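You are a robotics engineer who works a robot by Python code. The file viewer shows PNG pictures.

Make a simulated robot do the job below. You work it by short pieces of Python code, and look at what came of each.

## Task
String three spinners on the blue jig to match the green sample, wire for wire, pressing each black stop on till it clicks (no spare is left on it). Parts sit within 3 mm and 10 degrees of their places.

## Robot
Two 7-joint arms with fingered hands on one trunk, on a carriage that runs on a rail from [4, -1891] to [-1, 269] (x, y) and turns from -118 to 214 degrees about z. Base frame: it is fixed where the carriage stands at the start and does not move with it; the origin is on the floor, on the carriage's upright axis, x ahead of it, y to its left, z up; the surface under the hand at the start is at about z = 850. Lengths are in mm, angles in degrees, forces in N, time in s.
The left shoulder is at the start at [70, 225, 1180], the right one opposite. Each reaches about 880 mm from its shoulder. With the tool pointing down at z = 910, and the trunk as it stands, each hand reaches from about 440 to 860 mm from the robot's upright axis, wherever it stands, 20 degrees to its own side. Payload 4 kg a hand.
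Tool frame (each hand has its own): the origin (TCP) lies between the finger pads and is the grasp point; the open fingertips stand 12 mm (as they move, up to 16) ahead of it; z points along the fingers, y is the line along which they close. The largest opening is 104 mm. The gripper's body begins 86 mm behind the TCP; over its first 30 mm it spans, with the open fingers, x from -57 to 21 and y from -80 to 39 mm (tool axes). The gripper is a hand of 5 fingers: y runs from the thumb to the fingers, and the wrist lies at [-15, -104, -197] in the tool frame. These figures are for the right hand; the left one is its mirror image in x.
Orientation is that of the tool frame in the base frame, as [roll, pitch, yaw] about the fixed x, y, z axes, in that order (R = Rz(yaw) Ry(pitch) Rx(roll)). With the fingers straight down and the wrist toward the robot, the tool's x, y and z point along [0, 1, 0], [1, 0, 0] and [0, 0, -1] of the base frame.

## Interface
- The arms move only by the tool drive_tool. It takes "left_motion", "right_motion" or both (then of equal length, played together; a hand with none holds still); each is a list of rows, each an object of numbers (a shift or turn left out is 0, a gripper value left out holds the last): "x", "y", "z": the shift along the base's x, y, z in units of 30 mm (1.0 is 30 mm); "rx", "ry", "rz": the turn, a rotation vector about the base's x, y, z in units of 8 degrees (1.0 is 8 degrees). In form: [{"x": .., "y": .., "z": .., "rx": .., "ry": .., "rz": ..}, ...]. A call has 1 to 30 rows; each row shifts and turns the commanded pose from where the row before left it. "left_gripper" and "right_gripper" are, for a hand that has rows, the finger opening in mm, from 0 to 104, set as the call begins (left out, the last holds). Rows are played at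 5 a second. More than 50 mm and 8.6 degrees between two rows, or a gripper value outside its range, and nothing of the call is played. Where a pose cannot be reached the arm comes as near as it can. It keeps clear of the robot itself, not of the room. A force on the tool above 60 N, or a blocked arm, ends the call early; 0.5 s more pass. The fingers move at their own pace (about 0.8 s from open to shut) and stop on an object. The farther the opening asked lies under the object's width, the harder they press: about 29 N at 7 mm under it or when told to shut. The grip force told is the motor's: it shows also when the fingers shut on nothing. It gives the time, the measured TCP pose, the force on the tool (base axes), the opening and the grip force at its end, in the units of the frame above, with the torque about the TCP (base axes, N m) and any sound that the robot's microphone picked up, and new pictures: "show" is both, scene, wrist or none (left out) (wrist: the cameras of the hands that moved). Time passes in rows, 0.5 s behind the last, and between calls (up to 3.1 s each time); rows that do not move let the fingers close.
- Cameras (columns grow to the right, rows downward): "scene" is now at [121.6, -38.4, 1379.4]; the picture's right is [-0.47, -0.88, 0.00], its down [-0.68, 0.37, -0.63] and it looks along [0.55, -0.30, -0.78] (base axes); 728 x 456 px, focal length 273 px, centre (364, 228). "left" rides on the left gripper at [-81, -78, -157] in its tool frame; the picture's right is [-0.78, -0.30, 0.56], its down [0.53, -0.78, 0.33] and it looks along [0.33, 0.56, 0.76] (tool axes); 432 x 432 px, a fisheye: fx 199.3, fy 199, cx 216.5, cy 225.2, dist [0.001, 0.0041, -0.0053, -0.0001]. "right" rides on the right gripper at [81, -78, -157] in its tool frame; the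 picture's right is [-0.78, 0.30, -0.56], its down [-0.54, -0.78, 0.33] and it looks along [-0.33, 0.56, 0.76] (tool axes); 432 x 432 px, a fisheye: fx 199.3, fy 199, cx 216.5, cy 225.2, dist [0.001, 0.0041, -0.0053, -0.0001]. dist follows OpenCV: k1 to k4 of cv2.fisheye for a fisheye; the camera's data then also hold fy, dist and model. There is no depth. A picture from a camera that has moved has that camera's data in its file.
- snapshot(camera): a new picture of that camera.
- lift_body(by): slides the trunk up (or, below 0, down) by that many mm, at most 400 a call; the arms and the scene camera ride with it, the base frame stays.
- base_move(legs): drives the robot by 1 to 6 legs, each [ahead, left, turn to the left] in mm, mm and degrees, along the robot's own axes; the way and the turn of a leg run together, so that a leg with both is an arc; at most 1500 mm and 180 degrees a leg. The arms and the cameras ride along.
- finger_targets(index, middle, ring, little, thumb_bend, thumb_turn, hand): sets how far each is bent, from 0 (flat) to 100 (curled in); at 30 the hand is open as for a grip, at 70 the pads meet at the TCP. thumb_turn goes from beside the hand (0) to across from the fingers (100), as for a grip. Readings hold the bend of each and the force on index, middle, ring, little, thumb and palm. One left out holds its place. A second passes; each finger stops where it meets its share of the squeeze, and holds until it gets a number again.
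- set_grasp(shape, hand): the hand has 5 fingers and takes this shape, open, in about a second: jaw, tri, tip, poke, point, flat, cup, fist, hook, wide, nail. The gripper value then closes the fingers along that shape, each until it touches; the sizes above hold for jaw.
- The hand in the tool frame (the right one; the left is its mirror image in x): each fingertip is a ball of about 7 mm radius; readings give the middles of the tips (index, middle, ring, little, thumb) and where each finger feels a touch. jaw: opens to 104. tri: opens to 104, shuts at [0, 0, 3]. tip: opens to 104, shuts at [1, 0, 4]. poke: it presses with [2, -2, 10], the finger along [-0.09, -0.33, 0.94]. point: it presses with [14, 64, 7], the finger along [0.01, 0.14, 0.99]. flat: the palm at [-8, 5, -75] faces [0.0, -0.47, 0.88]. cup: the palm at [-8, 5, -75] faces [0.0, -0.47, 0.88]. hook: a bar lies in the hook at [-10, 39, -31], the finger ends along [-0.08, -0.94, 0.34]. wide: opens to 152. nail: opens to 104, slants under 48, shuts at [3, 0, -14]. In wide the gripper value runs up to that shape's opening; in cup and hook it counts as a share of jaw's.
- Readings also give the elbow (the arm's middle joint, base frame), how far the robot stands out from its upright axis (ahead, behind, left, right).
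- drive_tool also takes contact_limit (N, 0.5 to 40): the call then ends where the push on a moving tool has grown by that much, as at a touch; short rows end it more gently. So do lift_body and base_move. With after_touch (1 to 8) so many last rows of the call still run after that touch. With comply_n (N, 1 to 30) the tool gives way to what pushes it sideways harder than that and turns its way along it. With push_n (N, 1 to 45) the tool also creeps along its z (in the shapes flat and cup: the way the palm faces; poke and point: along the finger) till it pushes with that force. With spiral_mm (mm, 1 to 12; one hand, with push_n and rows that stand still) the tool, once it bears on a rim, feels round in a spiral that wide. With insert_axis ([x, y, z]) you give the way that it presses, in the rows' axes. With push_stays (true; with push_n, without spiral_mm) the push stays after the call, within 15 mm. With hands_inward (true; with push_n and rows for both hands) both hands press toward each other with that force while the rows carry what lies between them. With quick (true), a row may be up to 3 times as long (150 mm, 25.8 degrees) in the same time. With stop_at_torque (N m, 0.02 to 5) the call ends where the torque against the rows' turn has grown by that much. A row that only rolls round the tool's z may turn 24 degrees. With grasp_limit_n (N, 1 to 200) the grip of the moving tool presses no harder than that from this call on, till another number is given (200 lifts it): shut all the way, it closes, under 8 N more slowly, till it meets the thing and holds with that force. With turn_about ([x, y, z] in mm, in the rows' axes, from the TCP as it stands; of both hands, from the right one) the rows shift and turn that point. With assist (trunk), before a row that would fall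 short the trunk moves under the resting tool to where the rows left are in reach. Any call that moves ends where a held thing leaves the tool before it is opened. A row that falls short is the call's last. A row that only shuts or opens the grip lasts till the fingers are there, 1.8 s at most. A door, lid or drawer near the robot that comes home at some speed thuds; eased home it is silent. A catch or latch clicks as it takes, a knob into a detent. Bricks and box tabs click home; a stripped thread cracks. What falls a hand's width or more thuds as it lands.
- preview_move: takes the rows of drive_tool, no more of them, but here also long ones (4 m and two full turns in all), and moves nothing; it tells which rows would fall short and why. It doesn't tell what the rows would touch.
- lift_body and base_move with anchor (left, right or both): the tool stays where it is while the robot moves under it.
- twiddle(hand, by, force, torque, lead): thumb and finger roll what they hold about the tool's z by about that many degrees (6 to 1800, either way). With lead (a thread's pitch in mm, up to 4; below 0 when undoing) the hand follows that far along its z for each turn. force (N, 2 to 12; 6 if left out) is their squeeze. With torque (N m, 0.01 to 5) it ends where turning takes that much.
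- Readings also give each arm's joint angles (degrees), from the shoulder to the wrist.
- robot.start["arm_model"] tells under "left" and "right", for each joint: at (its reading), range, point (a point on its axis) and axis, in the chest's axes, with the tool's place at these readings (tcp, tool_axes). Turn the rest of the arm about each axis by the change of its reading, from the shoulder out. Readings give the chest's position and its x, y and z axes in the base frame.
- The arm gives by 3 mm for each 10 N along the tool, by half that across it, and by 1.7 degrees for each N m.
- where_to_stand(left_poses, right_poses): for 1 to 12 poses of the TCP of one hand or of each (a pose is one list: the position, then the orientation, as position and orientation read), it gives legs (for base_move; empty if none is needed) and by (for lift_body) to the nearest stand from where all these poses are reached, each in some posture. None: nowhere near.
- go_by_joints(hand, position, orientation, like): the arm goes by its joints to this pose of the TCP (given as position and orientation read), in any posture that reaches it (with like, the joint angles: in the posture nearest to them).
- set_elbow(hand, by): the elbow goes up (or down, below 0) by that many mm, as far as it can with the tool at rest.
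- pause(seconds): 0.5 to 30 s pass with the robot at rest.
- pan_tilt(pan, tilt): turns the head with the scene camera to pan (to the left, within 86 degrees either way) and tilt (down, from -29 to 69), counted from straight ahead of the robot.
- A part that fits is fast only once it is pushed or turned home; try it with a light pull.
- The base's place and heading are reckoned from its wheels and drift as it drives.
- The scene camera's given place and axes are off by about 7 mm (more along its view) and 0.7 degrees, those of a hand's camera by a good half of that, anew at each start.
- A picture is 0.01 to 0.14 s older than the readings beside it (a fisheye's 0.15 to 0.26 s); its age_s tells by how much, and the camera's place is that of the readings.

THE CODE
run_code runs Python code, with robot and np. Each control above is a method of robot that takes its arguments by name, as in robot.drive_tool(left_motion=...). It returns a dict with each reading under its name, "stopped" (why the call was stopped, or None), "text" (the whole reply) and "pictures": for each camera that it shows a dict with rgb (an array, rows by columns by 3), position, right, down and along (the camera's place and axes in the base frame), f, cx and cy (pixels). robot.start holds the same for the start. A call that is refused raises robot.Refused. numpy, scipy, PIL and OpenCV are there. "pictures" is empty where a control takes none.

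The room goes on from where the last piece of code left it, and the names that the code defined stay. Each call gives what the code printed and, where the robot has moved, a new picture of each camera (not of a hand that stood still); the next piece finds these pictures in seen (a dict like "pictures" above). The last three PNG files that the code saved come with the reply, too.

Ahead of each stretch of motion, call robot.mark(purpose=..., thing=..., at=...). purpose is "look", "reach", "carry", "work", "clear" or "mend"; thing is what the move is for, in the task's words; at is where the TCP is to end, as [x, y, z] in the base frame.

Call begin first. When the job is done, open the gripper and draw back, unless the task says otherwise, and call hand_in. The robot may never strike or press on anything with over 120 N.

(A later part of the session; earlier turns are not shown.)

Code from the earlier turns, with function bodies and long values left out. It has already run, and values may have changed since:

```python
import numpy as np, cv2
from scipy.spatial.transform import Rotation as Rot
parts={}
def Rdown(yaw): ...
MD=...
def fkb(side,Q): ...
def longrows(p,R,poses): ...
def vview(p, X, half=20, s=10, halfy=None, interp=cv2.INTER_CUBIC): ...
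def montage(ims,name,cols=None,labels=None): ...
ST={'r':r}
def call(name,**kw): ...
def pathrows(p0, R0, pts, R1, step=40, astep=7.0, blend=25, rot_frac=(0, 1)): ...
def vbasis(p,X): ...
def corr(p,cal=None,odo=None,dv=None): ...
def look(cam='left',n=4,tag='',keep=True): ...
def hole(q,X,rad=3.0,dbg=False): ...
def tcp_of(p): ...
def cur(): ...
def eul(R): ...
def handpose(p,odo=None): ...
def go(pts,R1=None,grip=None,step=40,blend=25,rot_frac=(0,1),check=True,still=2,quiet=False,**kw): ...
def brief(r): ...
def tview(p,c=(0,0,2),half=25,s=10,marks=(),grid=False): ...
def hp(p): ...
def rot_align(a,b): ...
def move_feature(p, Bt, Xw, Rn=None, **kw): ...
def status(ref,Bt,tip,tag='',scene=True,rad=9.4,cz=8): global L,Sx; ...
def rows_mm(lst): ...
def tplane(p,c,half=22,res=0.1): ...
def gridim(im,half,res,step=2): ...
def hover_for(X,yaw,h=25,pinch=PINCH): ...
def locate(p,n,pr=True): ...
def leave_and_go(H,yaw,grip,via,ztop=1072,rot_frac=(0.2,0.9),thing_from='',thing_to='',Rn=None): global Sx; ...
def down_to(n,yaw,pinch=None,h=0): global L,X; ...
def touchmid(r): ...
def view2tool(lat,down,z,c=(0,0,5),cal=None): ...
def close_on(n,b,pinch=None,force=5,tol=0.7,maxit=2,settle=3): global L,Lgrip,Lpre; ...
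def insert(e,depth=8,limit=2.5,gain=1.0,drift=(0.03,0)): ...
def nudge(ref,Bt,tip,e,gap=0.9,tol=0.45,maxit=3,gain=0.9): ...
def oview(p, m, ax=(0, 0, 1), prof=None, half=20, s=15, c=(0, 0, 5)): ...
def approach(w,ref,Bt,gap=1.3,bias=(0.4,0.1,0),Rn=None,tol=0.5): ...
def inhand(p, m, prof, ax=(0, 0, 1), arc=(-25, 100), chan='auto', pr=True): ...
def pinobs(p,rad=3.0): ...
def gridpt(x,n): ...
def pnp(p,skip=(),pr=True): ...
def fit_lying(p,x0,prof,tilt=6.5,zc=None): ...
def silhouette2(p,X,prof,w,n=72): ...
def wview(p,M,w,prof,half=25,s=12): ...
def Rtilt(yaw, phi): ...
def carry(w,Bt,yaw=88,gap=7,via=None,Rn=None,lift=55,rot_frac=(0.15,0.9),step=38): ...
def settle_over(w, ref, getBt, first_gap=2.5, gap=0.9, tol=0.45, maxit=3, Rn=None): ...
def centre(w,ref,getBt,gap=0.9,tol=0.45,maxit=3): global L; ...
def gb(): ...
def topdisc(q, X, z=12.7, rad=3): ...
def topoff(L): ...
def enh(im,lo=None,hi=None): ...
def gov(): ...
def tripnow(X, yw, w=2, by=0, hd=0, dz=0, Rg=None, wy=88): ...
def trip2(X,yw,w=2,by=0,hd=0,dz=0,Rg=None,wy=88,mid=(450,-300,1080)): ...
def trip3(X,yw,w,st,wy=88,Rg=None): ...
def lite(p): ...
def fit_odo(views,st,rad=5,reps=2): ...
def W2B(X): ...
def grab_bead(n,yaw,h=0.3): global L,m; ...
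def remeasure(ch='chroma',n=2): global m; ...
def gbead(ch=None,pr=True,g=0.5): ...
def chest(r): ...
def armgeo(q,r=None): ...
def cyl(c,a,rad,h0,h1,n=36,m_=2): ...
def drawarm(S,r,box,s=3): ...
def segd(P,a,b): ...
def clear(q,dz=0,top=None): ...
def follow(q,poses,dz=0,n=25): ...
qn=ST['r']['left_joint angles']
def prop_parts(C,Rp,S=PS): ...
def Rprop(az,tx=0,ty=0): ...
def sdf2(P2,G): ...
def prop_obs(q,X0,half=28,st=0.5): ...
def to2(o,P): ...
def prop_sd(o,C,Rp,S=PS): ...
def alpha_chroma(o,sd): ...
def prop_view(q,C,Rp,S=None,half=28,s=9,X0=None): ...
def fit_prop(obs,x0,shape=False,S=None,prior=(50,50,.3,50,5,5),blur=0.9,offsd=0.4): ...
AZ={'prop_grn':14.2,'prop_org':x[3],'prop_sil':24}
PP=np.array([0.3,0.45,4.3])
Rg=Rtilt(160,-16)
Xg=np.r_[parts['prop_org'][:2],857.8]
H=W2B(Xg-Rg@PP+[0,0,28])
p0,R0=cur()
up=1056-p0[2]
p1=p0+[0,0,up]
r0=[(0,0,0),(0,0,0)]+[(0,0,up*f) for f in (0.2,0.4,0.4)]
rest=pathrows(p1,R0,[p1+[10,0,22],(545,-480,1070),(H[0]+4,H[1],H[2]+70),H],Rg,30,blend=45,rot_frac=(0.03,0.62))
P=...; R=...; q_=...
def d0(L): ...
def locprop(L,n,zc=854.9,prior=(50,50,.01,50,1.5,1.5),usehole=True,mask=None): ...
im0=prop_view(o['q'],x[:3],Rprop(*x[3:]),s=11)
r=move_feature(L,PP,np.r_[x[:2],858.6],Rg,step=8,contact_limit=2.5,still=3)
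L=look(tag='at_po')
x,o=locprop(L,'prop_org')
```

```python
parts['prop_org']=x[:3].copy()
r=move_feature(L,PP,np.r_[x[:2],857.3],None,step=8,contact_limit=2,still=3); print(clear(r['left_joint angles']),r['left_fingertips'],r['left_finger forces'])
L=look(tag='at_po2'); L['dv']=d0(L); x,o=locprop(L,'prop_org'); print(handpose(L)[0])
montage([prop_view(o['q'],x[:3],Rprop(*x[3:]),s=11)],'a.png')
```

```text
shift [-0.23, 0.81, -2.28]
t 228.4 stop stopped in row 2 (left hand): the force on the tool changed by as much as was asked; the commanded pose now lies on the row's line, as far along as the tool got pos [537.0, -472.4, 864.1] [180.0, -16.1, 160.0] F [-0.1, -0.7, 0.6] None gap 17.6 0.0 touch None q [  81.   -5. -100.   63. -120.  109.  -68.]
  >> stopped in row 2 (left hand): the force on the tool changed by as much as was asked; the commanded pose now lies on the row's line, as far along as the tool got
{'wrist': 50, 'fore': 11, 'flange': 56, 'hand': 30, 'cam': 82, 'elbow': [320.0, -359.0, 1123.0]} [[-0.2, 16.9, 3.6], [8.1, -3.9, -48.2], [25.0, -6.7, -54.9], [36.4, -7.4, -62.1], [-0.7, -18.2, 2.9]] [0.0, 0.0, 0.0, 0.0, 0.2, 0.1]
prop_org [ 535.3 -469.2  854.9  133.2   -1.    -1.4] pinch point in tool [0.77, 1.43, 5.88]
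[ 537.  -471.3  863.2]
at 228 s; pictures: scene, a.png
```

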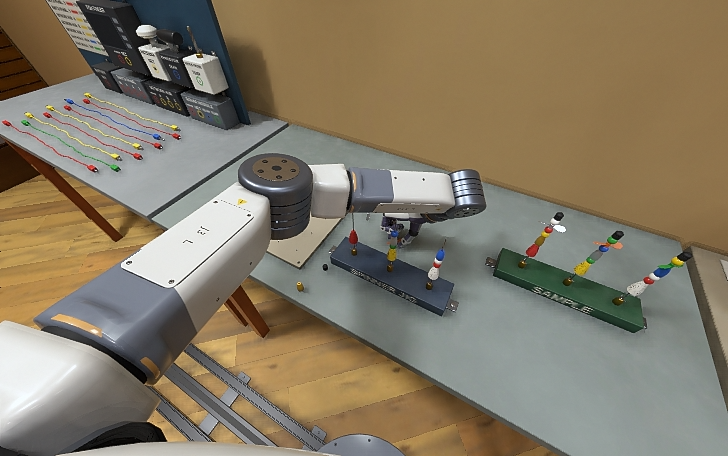

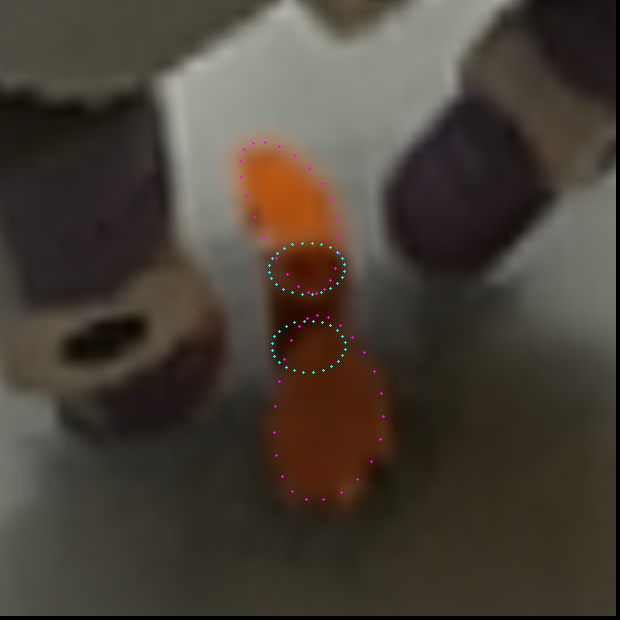

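```python
T,R=handpose(L); d=np.r_[x[:2],857.8]-(T+R@PP); print(d); Lp=L
r=call('drive_tool',left_motion=rows_mm([(d[0]*0.8,d[1]*0.8,-0.8),(0,0,-0.7),(0,0,0),(0,0,0)])); brief(r); print(clear(r['left_joint angles']),r['left_fingertips'],r['left_finger forces'])
L=look(tag='at_po3'); L['dv']=d0(L); x,o=locprop(L,'prop_org'); print(handpose(L)[0])
montage([prop_view(o['q'],x[:3],Rprop(*x[3:]),s=11)],'a.png')
```

```text
[-0.5  1.2 -1.4]
t 229.6 stop None pos [536.4, -471.9, 862.5] [179.8, -16.1, 160.1] F [1.1, -0.1, 3.8] [0.42, -0.16, 2.02] gap 18.5 0.0 touch [None, None, None, None, [-4.4, -21.5, 11.9]] q [  81.   -5. -100.   63. -120.  109.  -68.]
{'wrist': 49, 'fore': 10, 'flange': 55, 'hand': 29, 'cam': 81, 'elbow': [320.0, -359.0, 1122.0]} [[0.3, 15.8, 4.6], [8.1, -3.9, -48.2], [25.0, -6.7, -54.9], [36.4, -7.4, -62.1], [-0.7, -18.2, 2.9]] [0.2, 0.0, 0.0, 0.1, 3.1, 0.0]
prop_org [ 536.3 -469.6  854.9  132.7    2.1   -0.6] pinch point in tool [-0.13, 0.26, 4.5]
[ 537.2 -470.2  862.2]
at 230 s; pictures: scene, a.png
```

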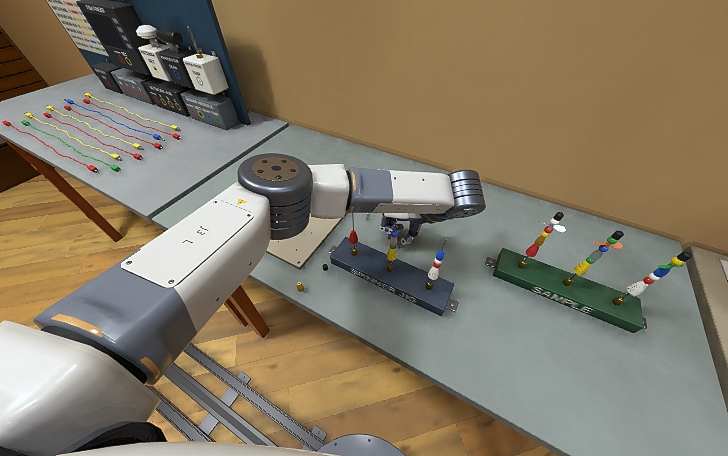

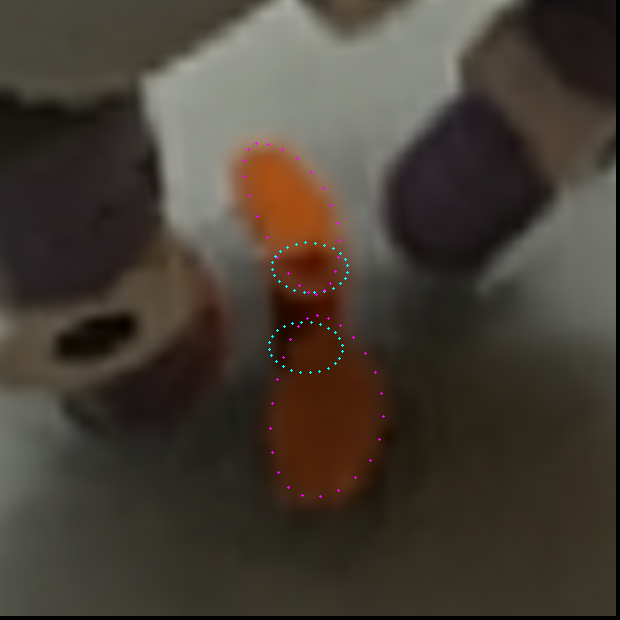

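```python
Lpre=L; parts['prop_org']=x[:3].copy(); AZ['prop_org']=x[3]
r=call('drive_tool',left_motion=rows_mm([(0.25,-0.1,0.6),(0,0,0),(0,0,0),(0,0,0)]),left_gripper=0,grasp_limit_n=5); brief(r); print(r['left_fingertips'],r['left_finger forces'])
L=Lgrip=look(tag='grip_po',keep=False); L['dv']=d0(L); print(handpose(L)[0])
montage([prop_view(corr(p),parts['prop_org'],Rprop(AZ['prop_org']),s=11) for p in (Lpre,L)],'a.png')
```

```text
t 231.0 stop None pos [536.2, -472.0, 862.7] [179.9, -16.1, 160.0] F [0.0, -0.3, 1.4] [0.01, 0.29, 1.83] gap 0.6 5.3 touch [[-3.1, 1.2, 5.0], None, None, None, [-2.3, -1.8, 4.4]] q [  81.   -5. -100.   63. -120.  109.  -68.]
[[-1.9, 5.5, 3.6], [8.6, -4.3, -51.1], [25.4, -7.7, -58.5], [36.4, -7.9, -65.5], [-0.3, -5.5, 1.6]] [4.8, 0.0, 0.0, 0.0, 4.8, 0.1]
[ 537.  -470.4  862.3]
at 231 s; pictures: scene, left, a.png
```

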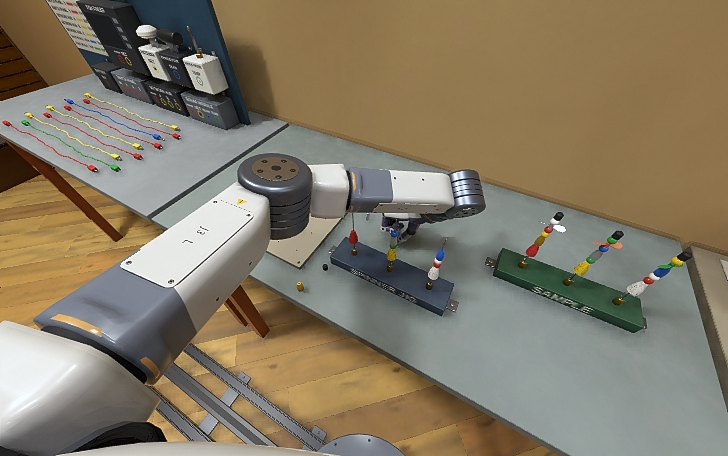

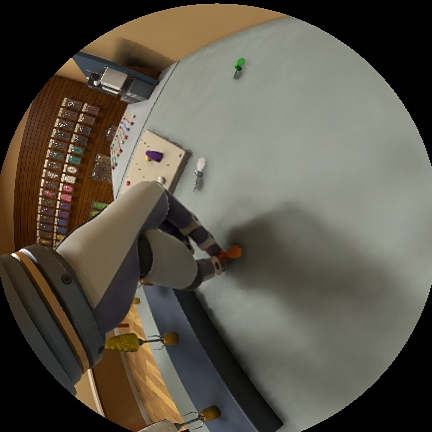

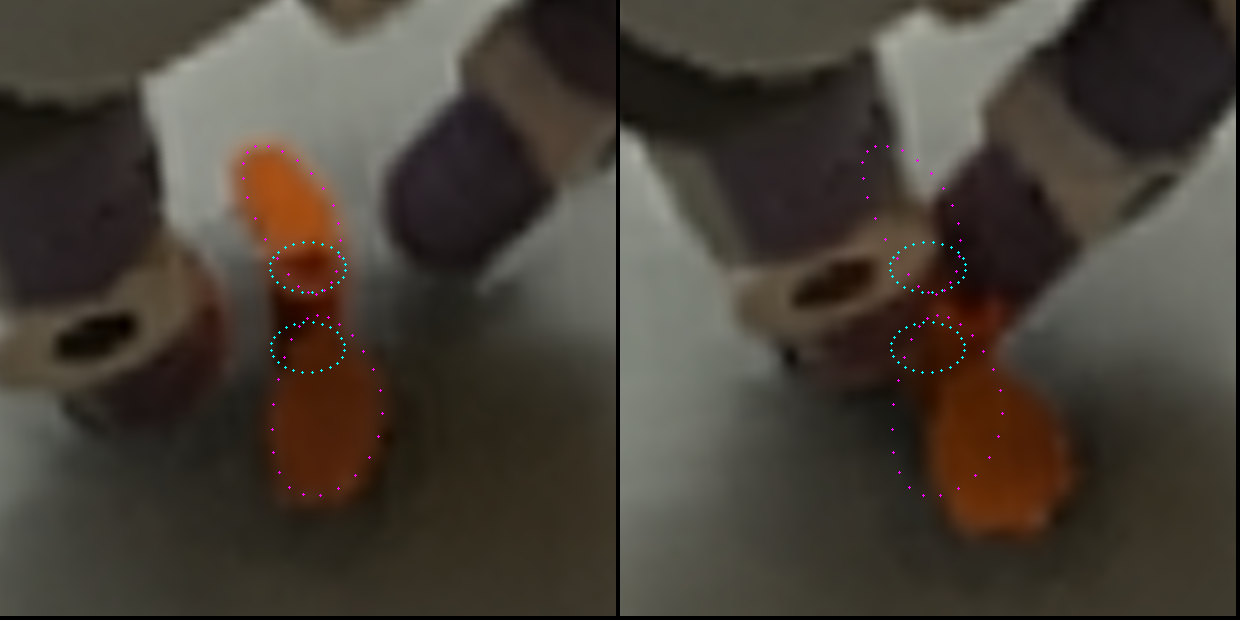

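```python
L=look(keep=False,n=10); L['dv']=Lgrip['dv']; Sx=look('scene',8,keep=False)
def gam(im,g=0.6,k=1.3): return np.clip(255*(im/255.*k)**g,0,255).astype(np.uint8)
montage([gam(vview(corr(L),parts['prop_org'],26,14),0.7,2.0),gam(vview(corr(Sx),parts['prop_org'],36,10),0.8,1.3)],'a.png')
```

```text
at 231 s; pictures: a.png
```

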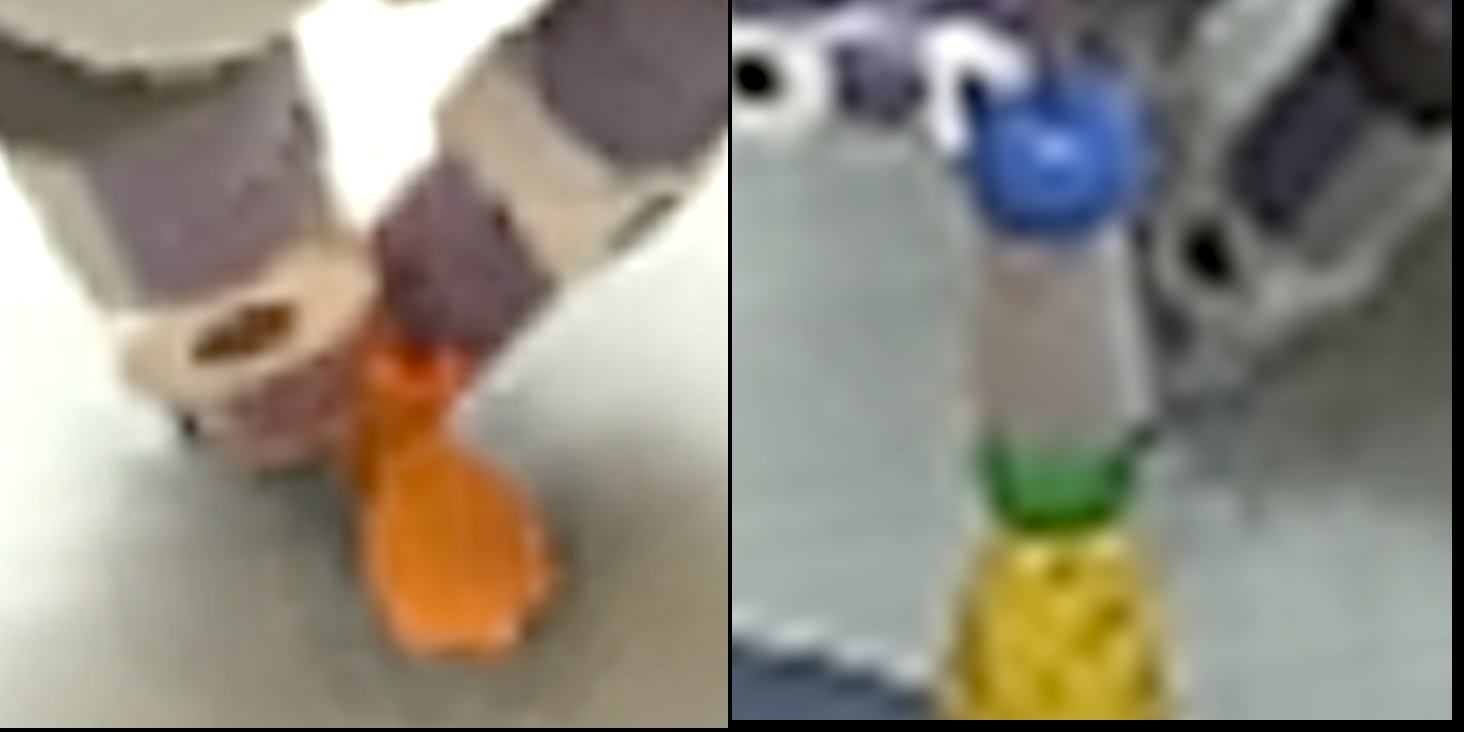

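```python
q=corr(L); T,R=handpose(L); C0=parts['prop_org']+R@np.array([-5,0,0.]); C0[2]=855.3; o=prop_obs(q,C0)
a,r_,d,D=vbasis(q,parts['prop_org'])
def pt(u,v): return parts['prop_org']+(u/14-26)*r_+(v/14-26)*d
o['hole']=pt(416,362); lim=to2(o,np.array([pt(345,400)]))[0]
o['ok']=(o['G'][...,1]>lim[1]+4)|((o['G'][...,0]>lim[0]+2)&(o['G'][...,1]>lim[1]-1))
def alf(o,sd):
    I=o['I']; g=(I[...,0]-I[...,2])/(I[...,0]+I[...,2]+8); return np.clip((g-0.2)/(0.72-0.2),0,1)
o['alf']=alf
x,S_,sdv,off=fit_prop([o],[*C0,140,-15,0],prior=(5,5,.6,30,30,10),offsd=0.01); print(x,sdv)
Rp=Rprop(*x[3:]); print('centre in tool',R.T@(x[:3]-T),'top',R.T@(x[:3]+Rp[:,2]*4.9-T),'axis',R.T@Rp[:,2],'world up in tool',R[2])
im=prop_view(q,x[:3],Rp,s=12); montage([gam(im,0.7,1.6)],'a.png')
```

```text
[ 541.2 -473.2  855.6  141.5   21.1    0.2] [0.4 0.5 0.6 0.8 2.7 1.2]
centre in tool [-6.6 -1.2  5.1] top [-5.9  0.5  0.6] axis [ 0.2  0.3 -0.9] world up in tool [ 0.3  0.  -1. ]
at 231 s; pictures: a.png
```

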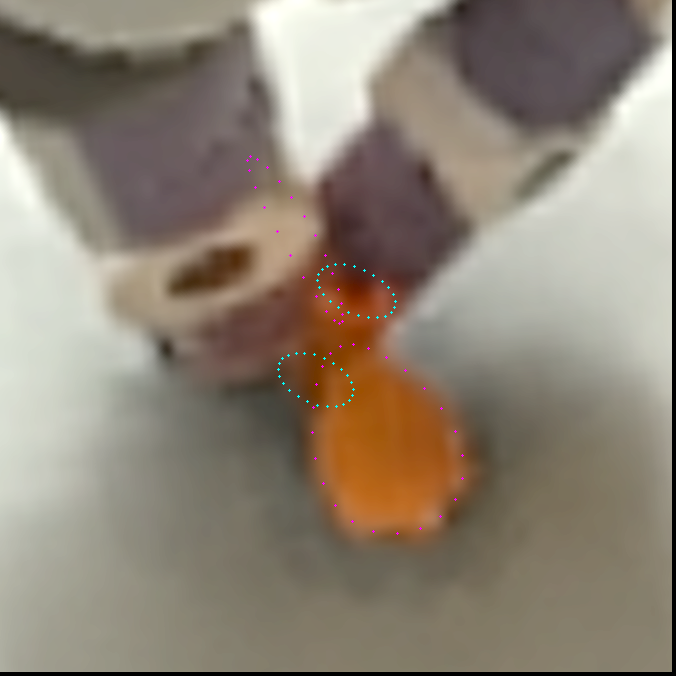

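```python
qn=ST['r']['left_joint angles']; xh=x.copy()
for X_,yw in(((560,-470),180),((580,-470),180),((580,-470),190),((600,-470),180),((600,-480),170),((600,-470),190),((620,-480),170),((620,-480),160)):
    Rn=Rdown(yw); q_,er=follow(qn,[((*X_,870),Rtilt(yw+18,-16)),((*X_,900),Rn),((*X_,843),Rn)],0)
    p0,R0=cur(); s=robot.preview_move(left_motion=longrows(p0,R0,[((*X_,868),Rtilt(yw+18,-16)),((*X_,900),Rn),((*X_,843),Rn),((*X_,1060),Rn),((442,-499,1060),Rdown(88)),((442,-499,1010),Rdown(88))])).get('left hand would fall short')
    print(X_,yw,q_.round(),clear(q_),s)
```

```text
(560, -470) 180 [  78.   -5.  -98.   61. -122.  106.  -44.] {'wrist': 54, 'fore': 0, 'flange': 62, 'hand': 60, 'cam': 90, 'elbow': [317.0, -359.0, 1108.0]} row 1 (row 1: the arm would meet the robot's body; short by 2.0 mm and 4.0 degrees; another posture of the arm reaches the last pose; with assist the robot looks for a place from which the rows are in reach)
(580, -470) 180 [  78.   -8.  -98.   53. -123.  103.  -48.] {'wrist': 73, 'fore': 5, 'flange': 82, 'hand': 80, 'cam': 109, 'elbow': [321.0, -378.0, 1109.0]} row 1 (row 1: the arm is stretched; short by 13.0 mm and 12.0 degrees; another posture of the arm reaches the last pose; with assist the robot looks for a place from which the rows are in reach)
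(580, -470) 190 [  78.  -12.  -98.   44. -119.  105.  -43.] {'wrist': 91, 'fore': 7, 'flange': 91, 'hand': 70, 'cam': 121, 'elbow': [323.0, -401.0, 1109.0]} row 1, 2 (row 1: the arm is stretched; short by 17.0 mm and 19.0 degrees; another posture of the arm reaches the last pose; with assist the robot looks for a place from which the rows are in reach)
(600, -470) 180 [  79.  -12.  -99.   44. -122.  100.  -52.] {'wrist': 93, 'fore': 9, 'flange': 102, 'hand': 100, 'cam': 128, 'elbow': [324.0, -403.0, 1112.0]} row 1, 2 (row 1: the arm is stretched; short by 27.0 mm and 16.0 degrees; another posture of the arm reaches the last pose; with assist the robot looks for a place from which the rows are in reach)
(600, -480) 170 [  79.   -9.  -99.   51. -125.   98.  -57.] {'wrist': 74, 'fore': 5, 'flange': 83, 'hand': 94, 'cam': 114, 'elbow': [322.0, -386.0, 1112.0]} row 1, 2 (row 1: the arm is stretched; short by 23.0 mm and 10.0 degrees; another posture of the arm reaches the last pose; with assist the robot looks for a place from which the rows are in reach)
(600, -470) 190 [  78.  -17.  -99.   32. -119.  102.  -49.] {'wrist': 112, 'fore': 7, 'flange': 111, 'hand': 90, 'cam': 140, 'elbow': [324.0, -434.0, 1110.0]} row 1, 2 (row 1: the arm is stretched; short by 31.0 mm and 23.0 degrees; another posture of the arm reaches the last pose; with assist the robot looks for a place from which the rows are in reach)
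(620, -480) 170 [  79.  -14. -100.   42. -124.   95.  -61.] {'wrist': 95, 'fore': 8, 'flange': 103, 'hand': 114, 'cam': 133, 'elbow': [325.0, -411.0, 1113.0]} row 1, 2 (row 1: the arm is stretched; short by 39.0 mm and 13.0 degrees; another posture of the arm reaches the last pose; with assist the robot looks for a place from which the rows are in reach)
(620, -480) 160 [  79.   -9. -100.   51. -127.   92.  -65.] {'wrist': 78, 'fore': 8, 'flange': 87, 'hand': 103, 'cam': 123, 'elbow': [322.0, -383.0, 1114.0]} row 1, 2 (row 1: the arm would meet the robot's body; short by 33.0 mm and 7.0 degrees; another posture of the arm reaches the last pose; with assist the robot looks for a place from which the rows are in reach)
at 231 s; pictures: scene
```

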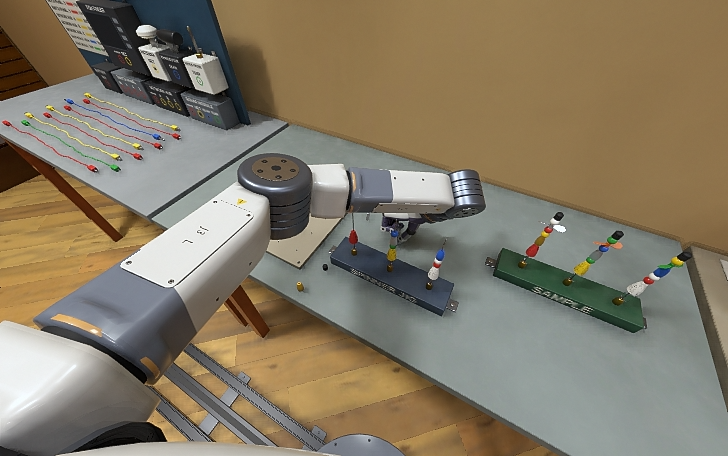

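```python
robot.mark(purpose='mend',thing='orange propeller gripped off its hub',at=[536,-472,871])
Lp=L; T,R=handpose(L); Ct=R.T@(xh[:3]-T); Rt=R.T@Rprop(*xh[3:])
r=call('drive_tool',left_motion=rows_mm([(0,0,3),(0,0,5),(0,0,0),(0,0,0)])); brief(r); print(r['left_fingertips'],r['left_finger forces'])
L=look(keep=False,n=8); L['dv']=d0(L); T2,R2=handpose(L)
montage([gam(prop_view(corr(Lp),T+R@Ct,R@Rt,s=12),0.7,1.6),gam(prop_view(corr(L),T2+R2@Ct,R2@Rt,s=12),0.7,1.6)],'a.png')
```

```text
t 232.3 stop None pos [537.3, -471.3, 869.7] [179.9, -16.1, 160.0] F [0.3, -0.7, 0.4] [-0.13, 0.11, -0.13] gap 0.0 4.5 touch None q [  82.   -5.  -99.   64. -120.  109.  -68.]
[[-2.2, 2.9, 2.9], [8.1, -2.7, -56.7], [24.7, -5.4, -63.6], [36.9, -4.9, -68.8], [-0.5, -3.6, 2.1]] [0.0, 0.0, 0.1, 0.0, 0.0, 0.0]
at 232 s; pictures: scene, left, a.png
```

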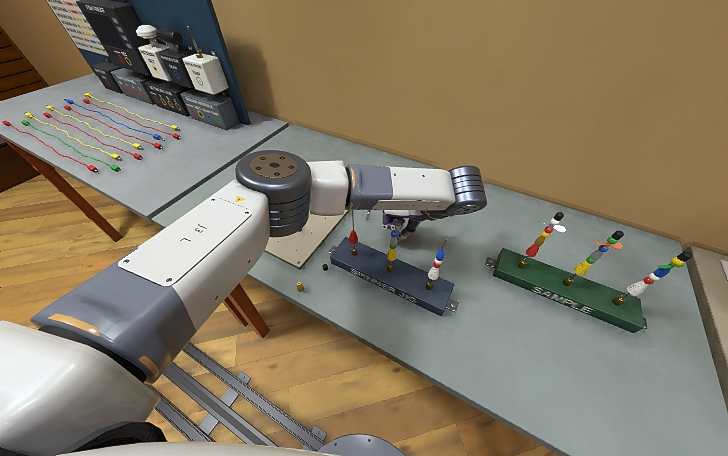

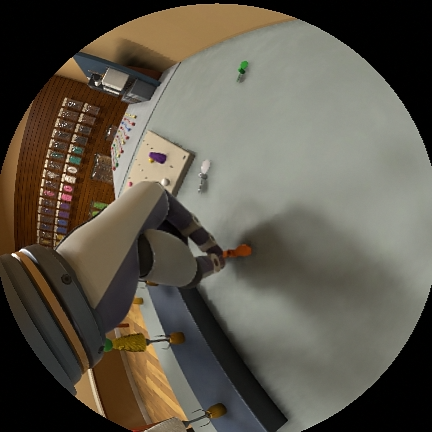

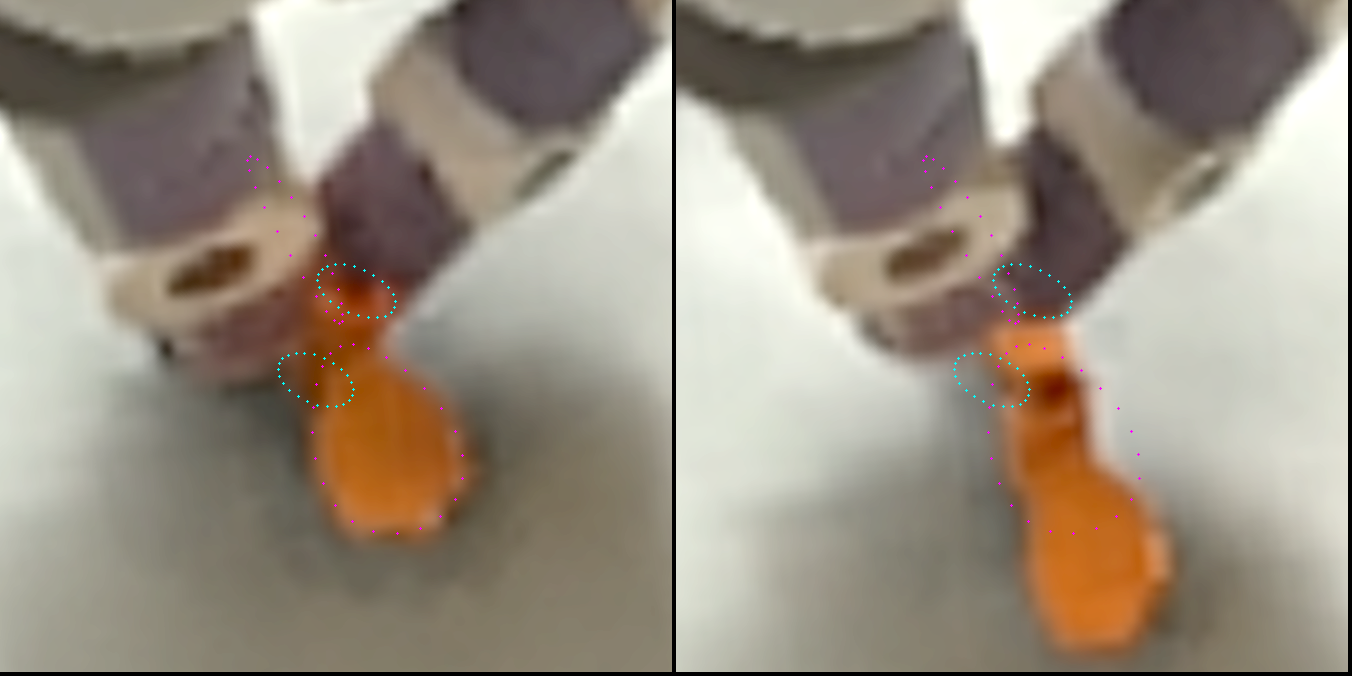

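```python
parts['prop_org']=np.array([543,-474,854.9]); AZ['prop_org']=140
def farmask(o):
    u=to2(o,np.array([parts['prop_org']+[0,0,5]]))[0]; return o['G'][...,1]>u[1]-3
x,o=locprop(L,'prop_org',mask=farmask); parts['prop_org']=x[:3].copy(); AZ['prop_org']=x[3]
montage([gam(prop_view(o['q'],x[:3],Rprop(*x[3:]),s=11),0.7,1.6)],'a.png')
def swivel(q,zel):
    Q=np.array([q],float); p0,R0,_,_=fkb('left',Q); rg=MD['left']['rg']; c,Rc=chest(ST['r'])
    for it in range(200):
        p,R,pts,J=fkb('left',Q); ez=(c+Rc@pts[0,3])[2]
        if abs(ez-zel)<2: break
        n=np.linalg.svd(J[0])[2][-1]; dz=((c+Rc@fkb('left',Q+n*0.1)[2][0,3])[2]-ez)/0.1
        if abs(dz)<0.2: break
        Qn=Q+n*np.sign(dz)*np.sign(zel-ez)*1.0
        p,R,pts,J=fkb('left',Qn); e=np.r_[p0[0]-p[0],200*Rot.from_matrix(R0[0]@R[0].T).as_rotvec()]; Qn=Qn+np.linalg.pinv(J[0])@e
        if (Qn[0]<rg[:,0]+2).any() or (Qn[0]>rg[:,1]-2).any(): break
        Q=Qn
    return Q[0]
qn=ST['r']['left_joint angles']
for yw,ph in((160,0),(165,0),(170,0),(160,8),(155,8),(150,16)):
    Rn=Rtilt(yw,-ph); Xt=np.r_[x[:2],857.5]-Rn@np.array([-3,0,-14.]); q_,er=follow(qn,[(Xt+[0,0,50],Rn),(Xt,Rn)],0)
    for ze in(1170,1230): q2=swivel(q_,ze); print(yw,ph,q2.round(),clear(q2))
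```

```text
prop_org [ 546.1 -473.5  854.9  138.4    2.6   -3. ] pinch point in tool [-12.29, -0.41, 8.54]
160 0 [  90.   -0. -115.   78. -113.   90.  -47.] {'wrist': 16, 'fore': 0, 'flange': 15, 'hand': 28, 'cam': 51, 'elbow': [318.0, -330.0, 1169.0]}
160 0 [ 101.   -8. -131.   78.  -97.   77.  -43.] {'wrist': 17, 'fore': 16, 'flange': 15, 'hand': 28, 'cam': 51, 'elbow': [323.0, -370.0, 1229.0]}
165 0 [  90.   -2. -115.   75. -110.   92.  -44.] {'wrist': 22, 'fore': 4, 'flange': 21, 'hand': 33, 'cam': 57, 'elbow': [320.0, -339.0, 1170.0]}
165 0 [ 101.   -9. -132.   75.  -93.   78.  -41.] {'wrist': 23, 'fore': 21, 'flange': 21, 'hand': 33, 'cam': 57, 'elbow': [325.0, -379.0, 1229.0]}
170 0 [  90.   -3. -115.   72. -108.   93.  -41.] {'wrist': 29, 'fore': 8, 'flange': 28, 'hand': 37, 'cam': 64, 'elbow': [322.0, -347.0, 1169.0]}
170 0 [ 101.  -11. -134.   72.  -89.   79.  -39.] {'wrist': 29, 'fore': 27, 'flange': 28, 'hand': 37, 'cam': 64, 'elbow': [326.0, -390.0, 1229.0]}
160 8 [  90.   -4. -116.   70. -107.   93.  -55.] {'wrist': 34, 'fore': 11, 'flange': 35, 'hand': 30, 'cam': 70, 'elbow': [324.0, -353.0, 1169.0]}
160 8 [ 101.  -12. -135.   70.  -88.   79.  -53.] {'wrist': 35, 'fore': 31, 'flange': 35, 'hand': 30, 'cam': 70, 'elbow': [327.0, -397.0, 1228.0]}
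155 8 [  90.   -3. -115.   73. -110.   92.  -58.] {'wrist': 28, 'fore': 8, 'flange': 27, 'hand': 25, 'cam': 64, 'elbow': [322.0, -345.0, 1169.0]}
155 8 [ 101.  -10. -133.   73.  -92.   78.  -55.] {'wrist': 29, 'fore': 25, 'flange': 27, 'hand': 25, 'cam': 64, 'elbow': [326.0, -386.0, 1228.0]}
150 16 [  90.   -6. -117.   68. -108.   94.  -68.] {'wrist': 34, 'fore': 13, 'flange': 39, 'hand': 20, 'cam': 73, 'elbow': [326.0, -364.0, 1170.0]}
150 16 [ 101.  -15. -137.   68.  -86.   79.  -66.] {'wrist': 35, 'fore': 33, 'flange': 39, 'hand': 20, 'cam': 73, 'elbow': [328.0, -411.0, 1229.0]}
at 232 s; pictures: a.png
```

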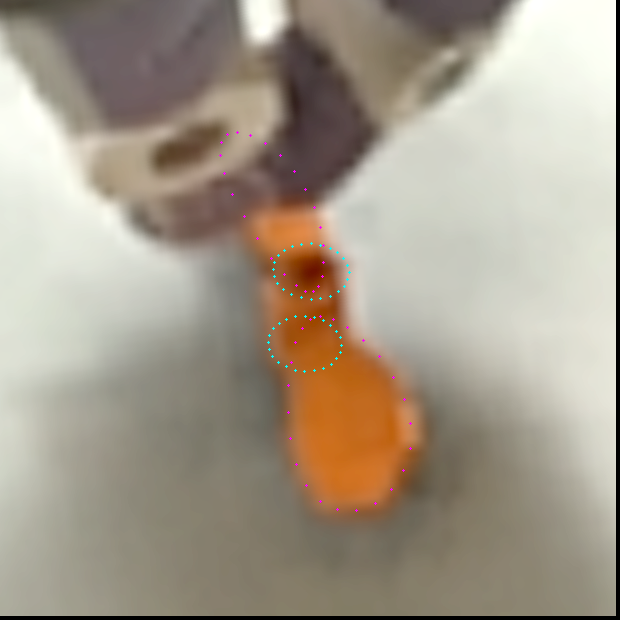

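```python
Xp=W2B(parts['prop_org'])
robot.mark(purpose='mend',thing='orange propeller, re-grip with the nails',at=[Xp[0]+3,Xp[1],905])
r=go([(540,-472,890),(Xp[0]+3,Xp[1],912)],Rdown(165),grip=21,step=20,rot_frac=(0.3,1),still=1); print(clear(r['left_joint angles']))
r=call('set_grasp',shape='nail',hand='left'); brief(r); print(r['left_fingertips'])
r=call('set_elbow',hand='left',by=1290-r['left_elbow'][2]); brief(r); print(clear(r['left_joint angles']))
```

```text
t 233.9 stop None pos [548.1, -474.0, 913.0] [-179.9, -0.1, 165.0] F [-0.1, -0.8, -0.3] None gap 23.6 0.0 touch None q [  89.    1. -101.   77. -117.  104.  -50.]
{'wrist': 56, 'fore': 54, 'flange': 40, 'hand': 39, 'cam': 70, 'elbow': [316.0, -323.0, 1171.0]}
t 234.8 stop None pos [547.9, -473.9, 912.9] [-179.9, -0.2, 165.0] F [-0.5, 0.0, 0.0] None gap 99.8 0.1 touch None q [  89.    1. -101.   77. -117.  104.  -50.]
[[-0.7, 55.1, 3.6], [9.1, -4.2, -47.4], [25.8, -7.1, -55.8], [36.1, -8.5, -61.8], [0.3, -59.0, 2.1]]
t 236.1 stop None pos [549.3, -476.3, 912.5] [-179.9, -0.1, 165.0] F [-0.1, -0.5, 0.1] None gap 99.8 0.1 touch None q [ 110.  -10. -132.   77.  -85.   79.  -45.]
{'wrist': 54, 'fore': 60, 'flange': 40, 'hand': 39, 'cam': 69, 'elbow': [312.0, -386.0, 1282.0]}
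at 236 s; pictures: scene, left
```

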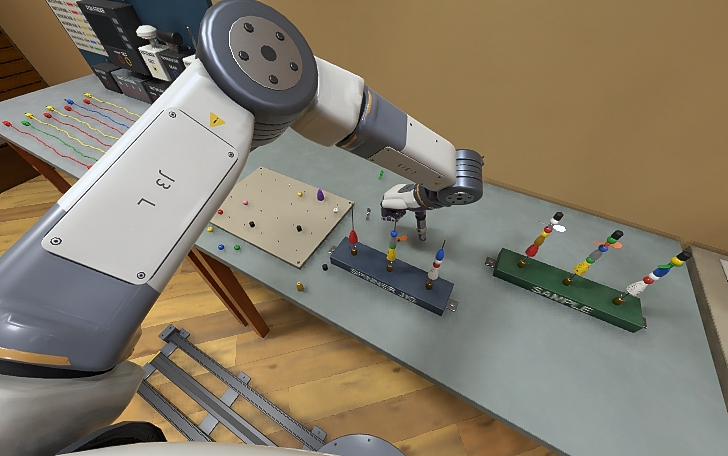

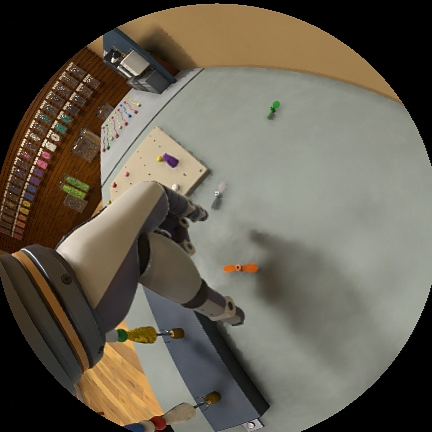

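```python
L=look(tag='hov_po2'); L['dv']=d0(L); x,o=locprop(L,'prop_org'); parts['prop_org']=x[:3].copy(); AZ['prop_org']=x[3]
PN=np.array([-2,0.9,-13.5])
r=move_feature(L,PN,np.r_[x[:2],857.5+26],Rdown(165),step=15,grip=16,still=4); print(clear(r['left_joint angles']),r['left_fingertips'],r['left_bend'])
L=look(tag='hov_po3',n=6); L['dv']=d0(L); x,o=locprop(L,'prop_org')
ft=np.array(r['left_fingertips'])+[1.1,0.95,0.5]
montage([gam(prop_view(o['q'],x[:3],Rprop(*x[3:]),s=11),0.8,1.3),gam(tview(L,c=(0,0,-14),half=30,s=11,marks=[(ft[0],7),(ft[4],7)]),0.8,1.3)],'a.png')
```

```text
prop_org [ 545.8 -474.   854.9  138.     0.5   -0.2] pinch point in tool [3.77, 0.0, 55.0]
shift [-5.83, 0.67, -42.8]
t 238.1 stop None pos [542.9, -474.8, 870.4] [-179.9, -0.2, 165.0] F [-0.5, 0.5, 0.0] [-0.19, -0.03, -0.19] gap 18.1 1.4 touch None q [ 101.   -6. -125.   77.  -97.   84.  -42.]
{'wrist': 33, 'fore': 32, 'flange': 28, 'hand': 34, 'cam': 59, 'elbow': [322.0, -362.0, 1230.0]} [[-3.1, 14.7, -15.4], [9.2, -4.4, -49.4], [24.6, -6.7, -57.6], [36.6, -8.0, -63.0], [-1.3, -17.0, -16.4]] [74.0, 94.0, 96.0, 97.0, 50.0, 100.0]
prop_org [ 547.1 -473.7  854.9  137.6    5.8    0.3] pinch point in tool [-2.81, 0.62, 12.13]
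at 238 s; pictures: scene, left, a.png
```

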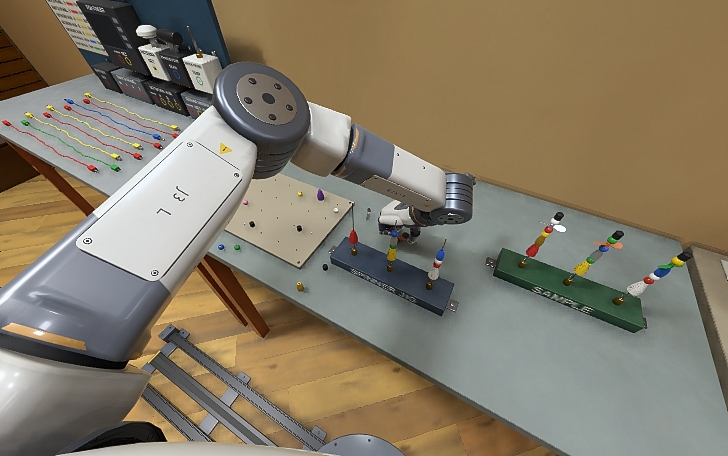

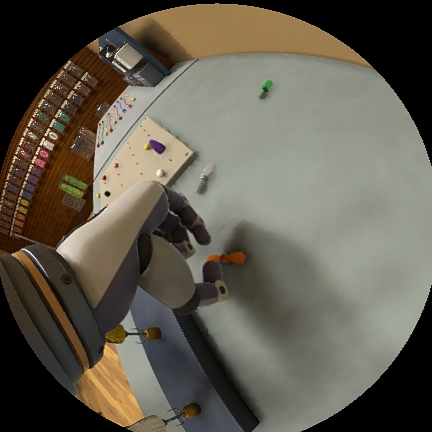

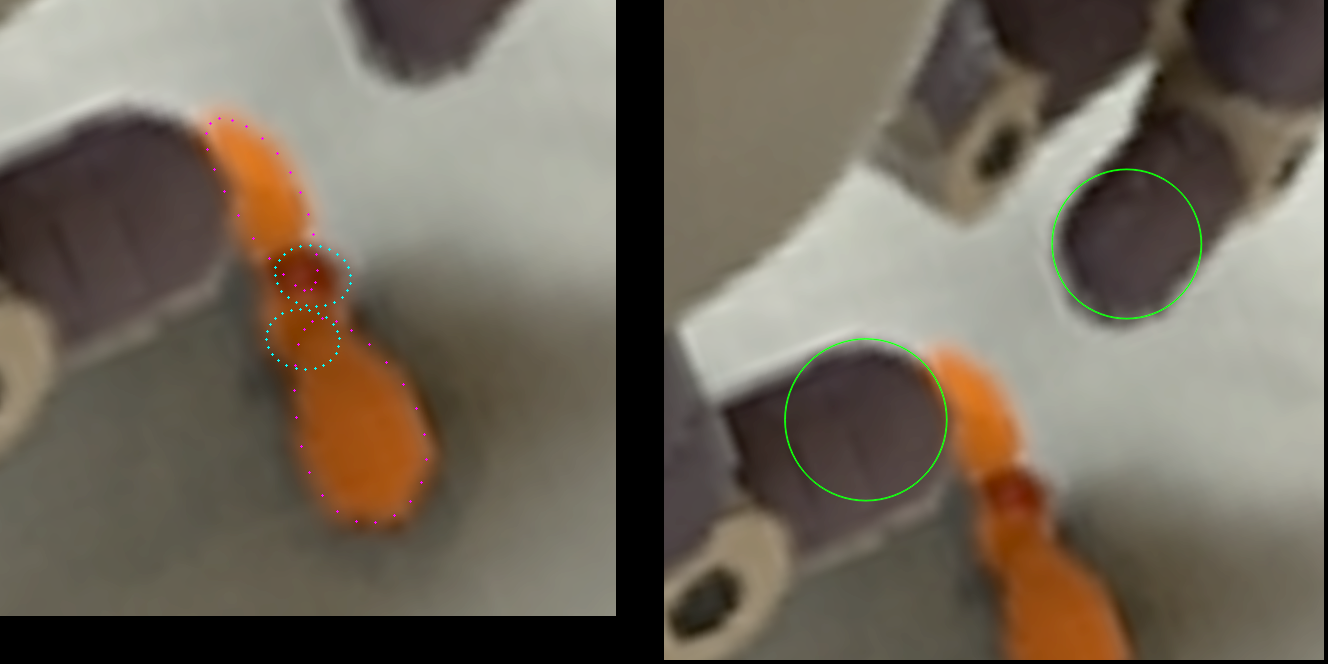

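```python
r=call('set_elbow',hand='left',by=48); brief(r); print(clear(r['left_joint angles']))
L=look(tag='hov_po4',n=6); L['dv']=d0(L); x,o=locprop(L,'prop_org',prior=(50,50,.01,50,.5,.5)); parts['prop_org']=x[:3].copy()
PN=np.array([-1.5,0.3,-15.0])
r=move_feature(L,PN,np.r_[x[:2],857.3+2.5],Rdown(165),step=9,still=3,contact_limit=3); print(clear(r['left_joint angles']),r['left_fingertips'])
L=look(tag='at_po4',n=6); L['dv']=d0(L); x,o=locprop(L,'prop_org',prior=(50,50,.01,50,.5,.5)); print(handpose(L)[0])
montage([gam(prop_view(o['q'],x[:3],Rprop(*x[3:]),s=11),0.7,1.5)],'a.png')
```

```text
t 239.3 stop None pos [543.0, -474.6, 870.4] [-179.9, -0.1, 165.0] F [1.1, 0.5, 0.7] None gap 15.9 0.1 touch None q [ 111.  -15. -141.   77.  -80.   70.  -43.]
{'wrist': 33, 'fore': 31, 'flange': 27, 'hand': 34, 'cam': 59, 'elbow': [316.0, -416.0, 1278.0]}
prop_org [ 547.3 -472.8  854.9  136.7    1.8    0.8] pinch point in tool [-2.78, 1.33, 12.14]
shift [1.51, 0.68, -25.14]
t 241.1 stop None pos [544.9, -474.0, 845.9] [-180.0, -0.2, 164.5] F [0.6, -0.2, 0.0] [0.22, -0.1, 0.17] gap 15.9 0.1 touch None q [ 104.  -12. -137.   75.  -87.   73.  -42.]
{'wrist': 24, 'fore': 23, 'flange': 21, 'hand': 34, 'cam': 58, 'elbow': [324.0, -398.0, 1246.0]} [[-3.3, 16.3, -13.4], [8.5, -3.5, -46.8], [25.1, -7.2, -55.1], [35.2, -8.6, -62.2], [-2.8, -16.0, -15.4]]
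prop_org [ 546.  -472.9  854.9  139.     0.1    1. ] pinch point in tool [-0.99, -0.09, -12.83]
[ 545.1 -472.6  845. ]
at 241 s; pictures: scene, left, a.png
```

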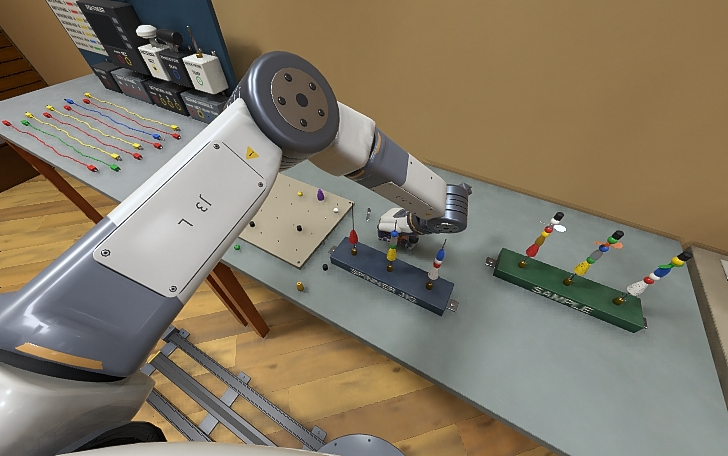

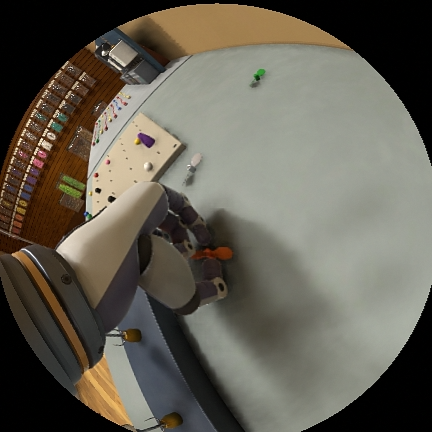

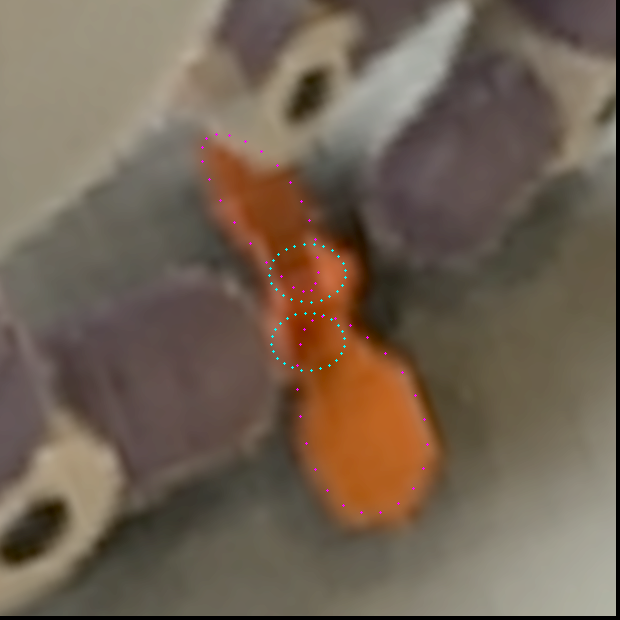

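```python
def nearmask(o):
    u=to2(o,np.array([parts['prop_org']+[0,0,0]]))[0]; G=o['G']-u; return (G[...,1]>5)|((G[...,0]>2.5)&(G[...,1]>-4))
def alf(o,sd):
    I=o['I']; g=(I[...,0]-I[...,2])/(I[...,0]+I[...,2]+8); bg=np.median(g[(sd>3)&(sd<6)&(o['G'][...,1]>5)]); fg=np.median(g[(sd<-2)&(o['G'][...,1]>3)]); return np.clip((g-bg)/(fg-bg),0,1)
def locprop2(L,n,zc=854.9,prior=(50,50,.01,1,.5,.5)):
    q=corr(L); C=np.r_[parts[n][:2],zc]; o=prop_obs(q,C); o['ok']=nearmask(o); o['alf']=alf
    x,S_,sdv,off=fit_prop([o],[*C,AZ[n],0,0],prior=prior,offsd=0.01)
    T,R=handpose(L); print(n,x.round(1),'hub in tool',(R.T@(x[:3]-T)).round(2).tolist()); return x,o
AZ['prop_org']=138.0
x,o=locprop2(L,'prop_org'); T,R=handpose(L); b=R.T@(x[:3]-T); d=R@np.r_[b[:2]-[-1.9,0.7],0]; print(d)
r=call('drive_tool',left_motion=rows_mm([(d[0],d[1],-1.2),(0,0,0),(0,0,0),(0,0,0),(0,0,0)]),push_n=2); brief(r); print(clear(r['left_joint angles']),r['left_fingertips'],r['left_finger forces'])
L=look(tag='at_po5',n=6); L['dv']=d0(L); x,o=locprop2(L,'prop_org'); print(handpose(L)[0])
montage([gam(prop_view(o['q'],x[:3],Rprop(*x[3:]),s=11),0.7,1.5)],'a.png')
```

```text
prop_org [ 547.5 -472.5  854.9  135.1    0.6   -0.1] hub in tool [-2.31, 0.74, -9.94]
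[ 0.4 -0.1 -0. ]
t 242.3 stop None pos [545.0, -473.4, 843.7] [-180.0, -0.1, 164.6] F [0.7, 0.4, 1.0] [0.04, 0.17, 1.92] gap 16.2 0.0 touch [[-6.5, 15.9, -7.0], None, None, None, None] q [ 104.  -13. -138.   74.  -87.   73.  -42.]
{'wrist': 24, 'fore': 23, 'flange': 22, 'hand': 35, 'cam': 59, 'elbow': [324.0, -399.0, 1244.0]} [[-3.4, 15.0, -14.2], [8.5, -3.5, -46.8], [25.1, -7.2, -55.1], [35.2, -8.6, -62.2], [-2.8, -16.0, -15.4]] [1.6, 0.0, 0.0, 0.0, 0.0, 0.0]
prop_org [ 546.9 -472.   854.9  136.7    0.6   -0.3] hub in tool [-1.2, 0.43, -11.51]
[ 545.6 -472.1  843.4]
at 242 s; pictures: scene, a.png
```

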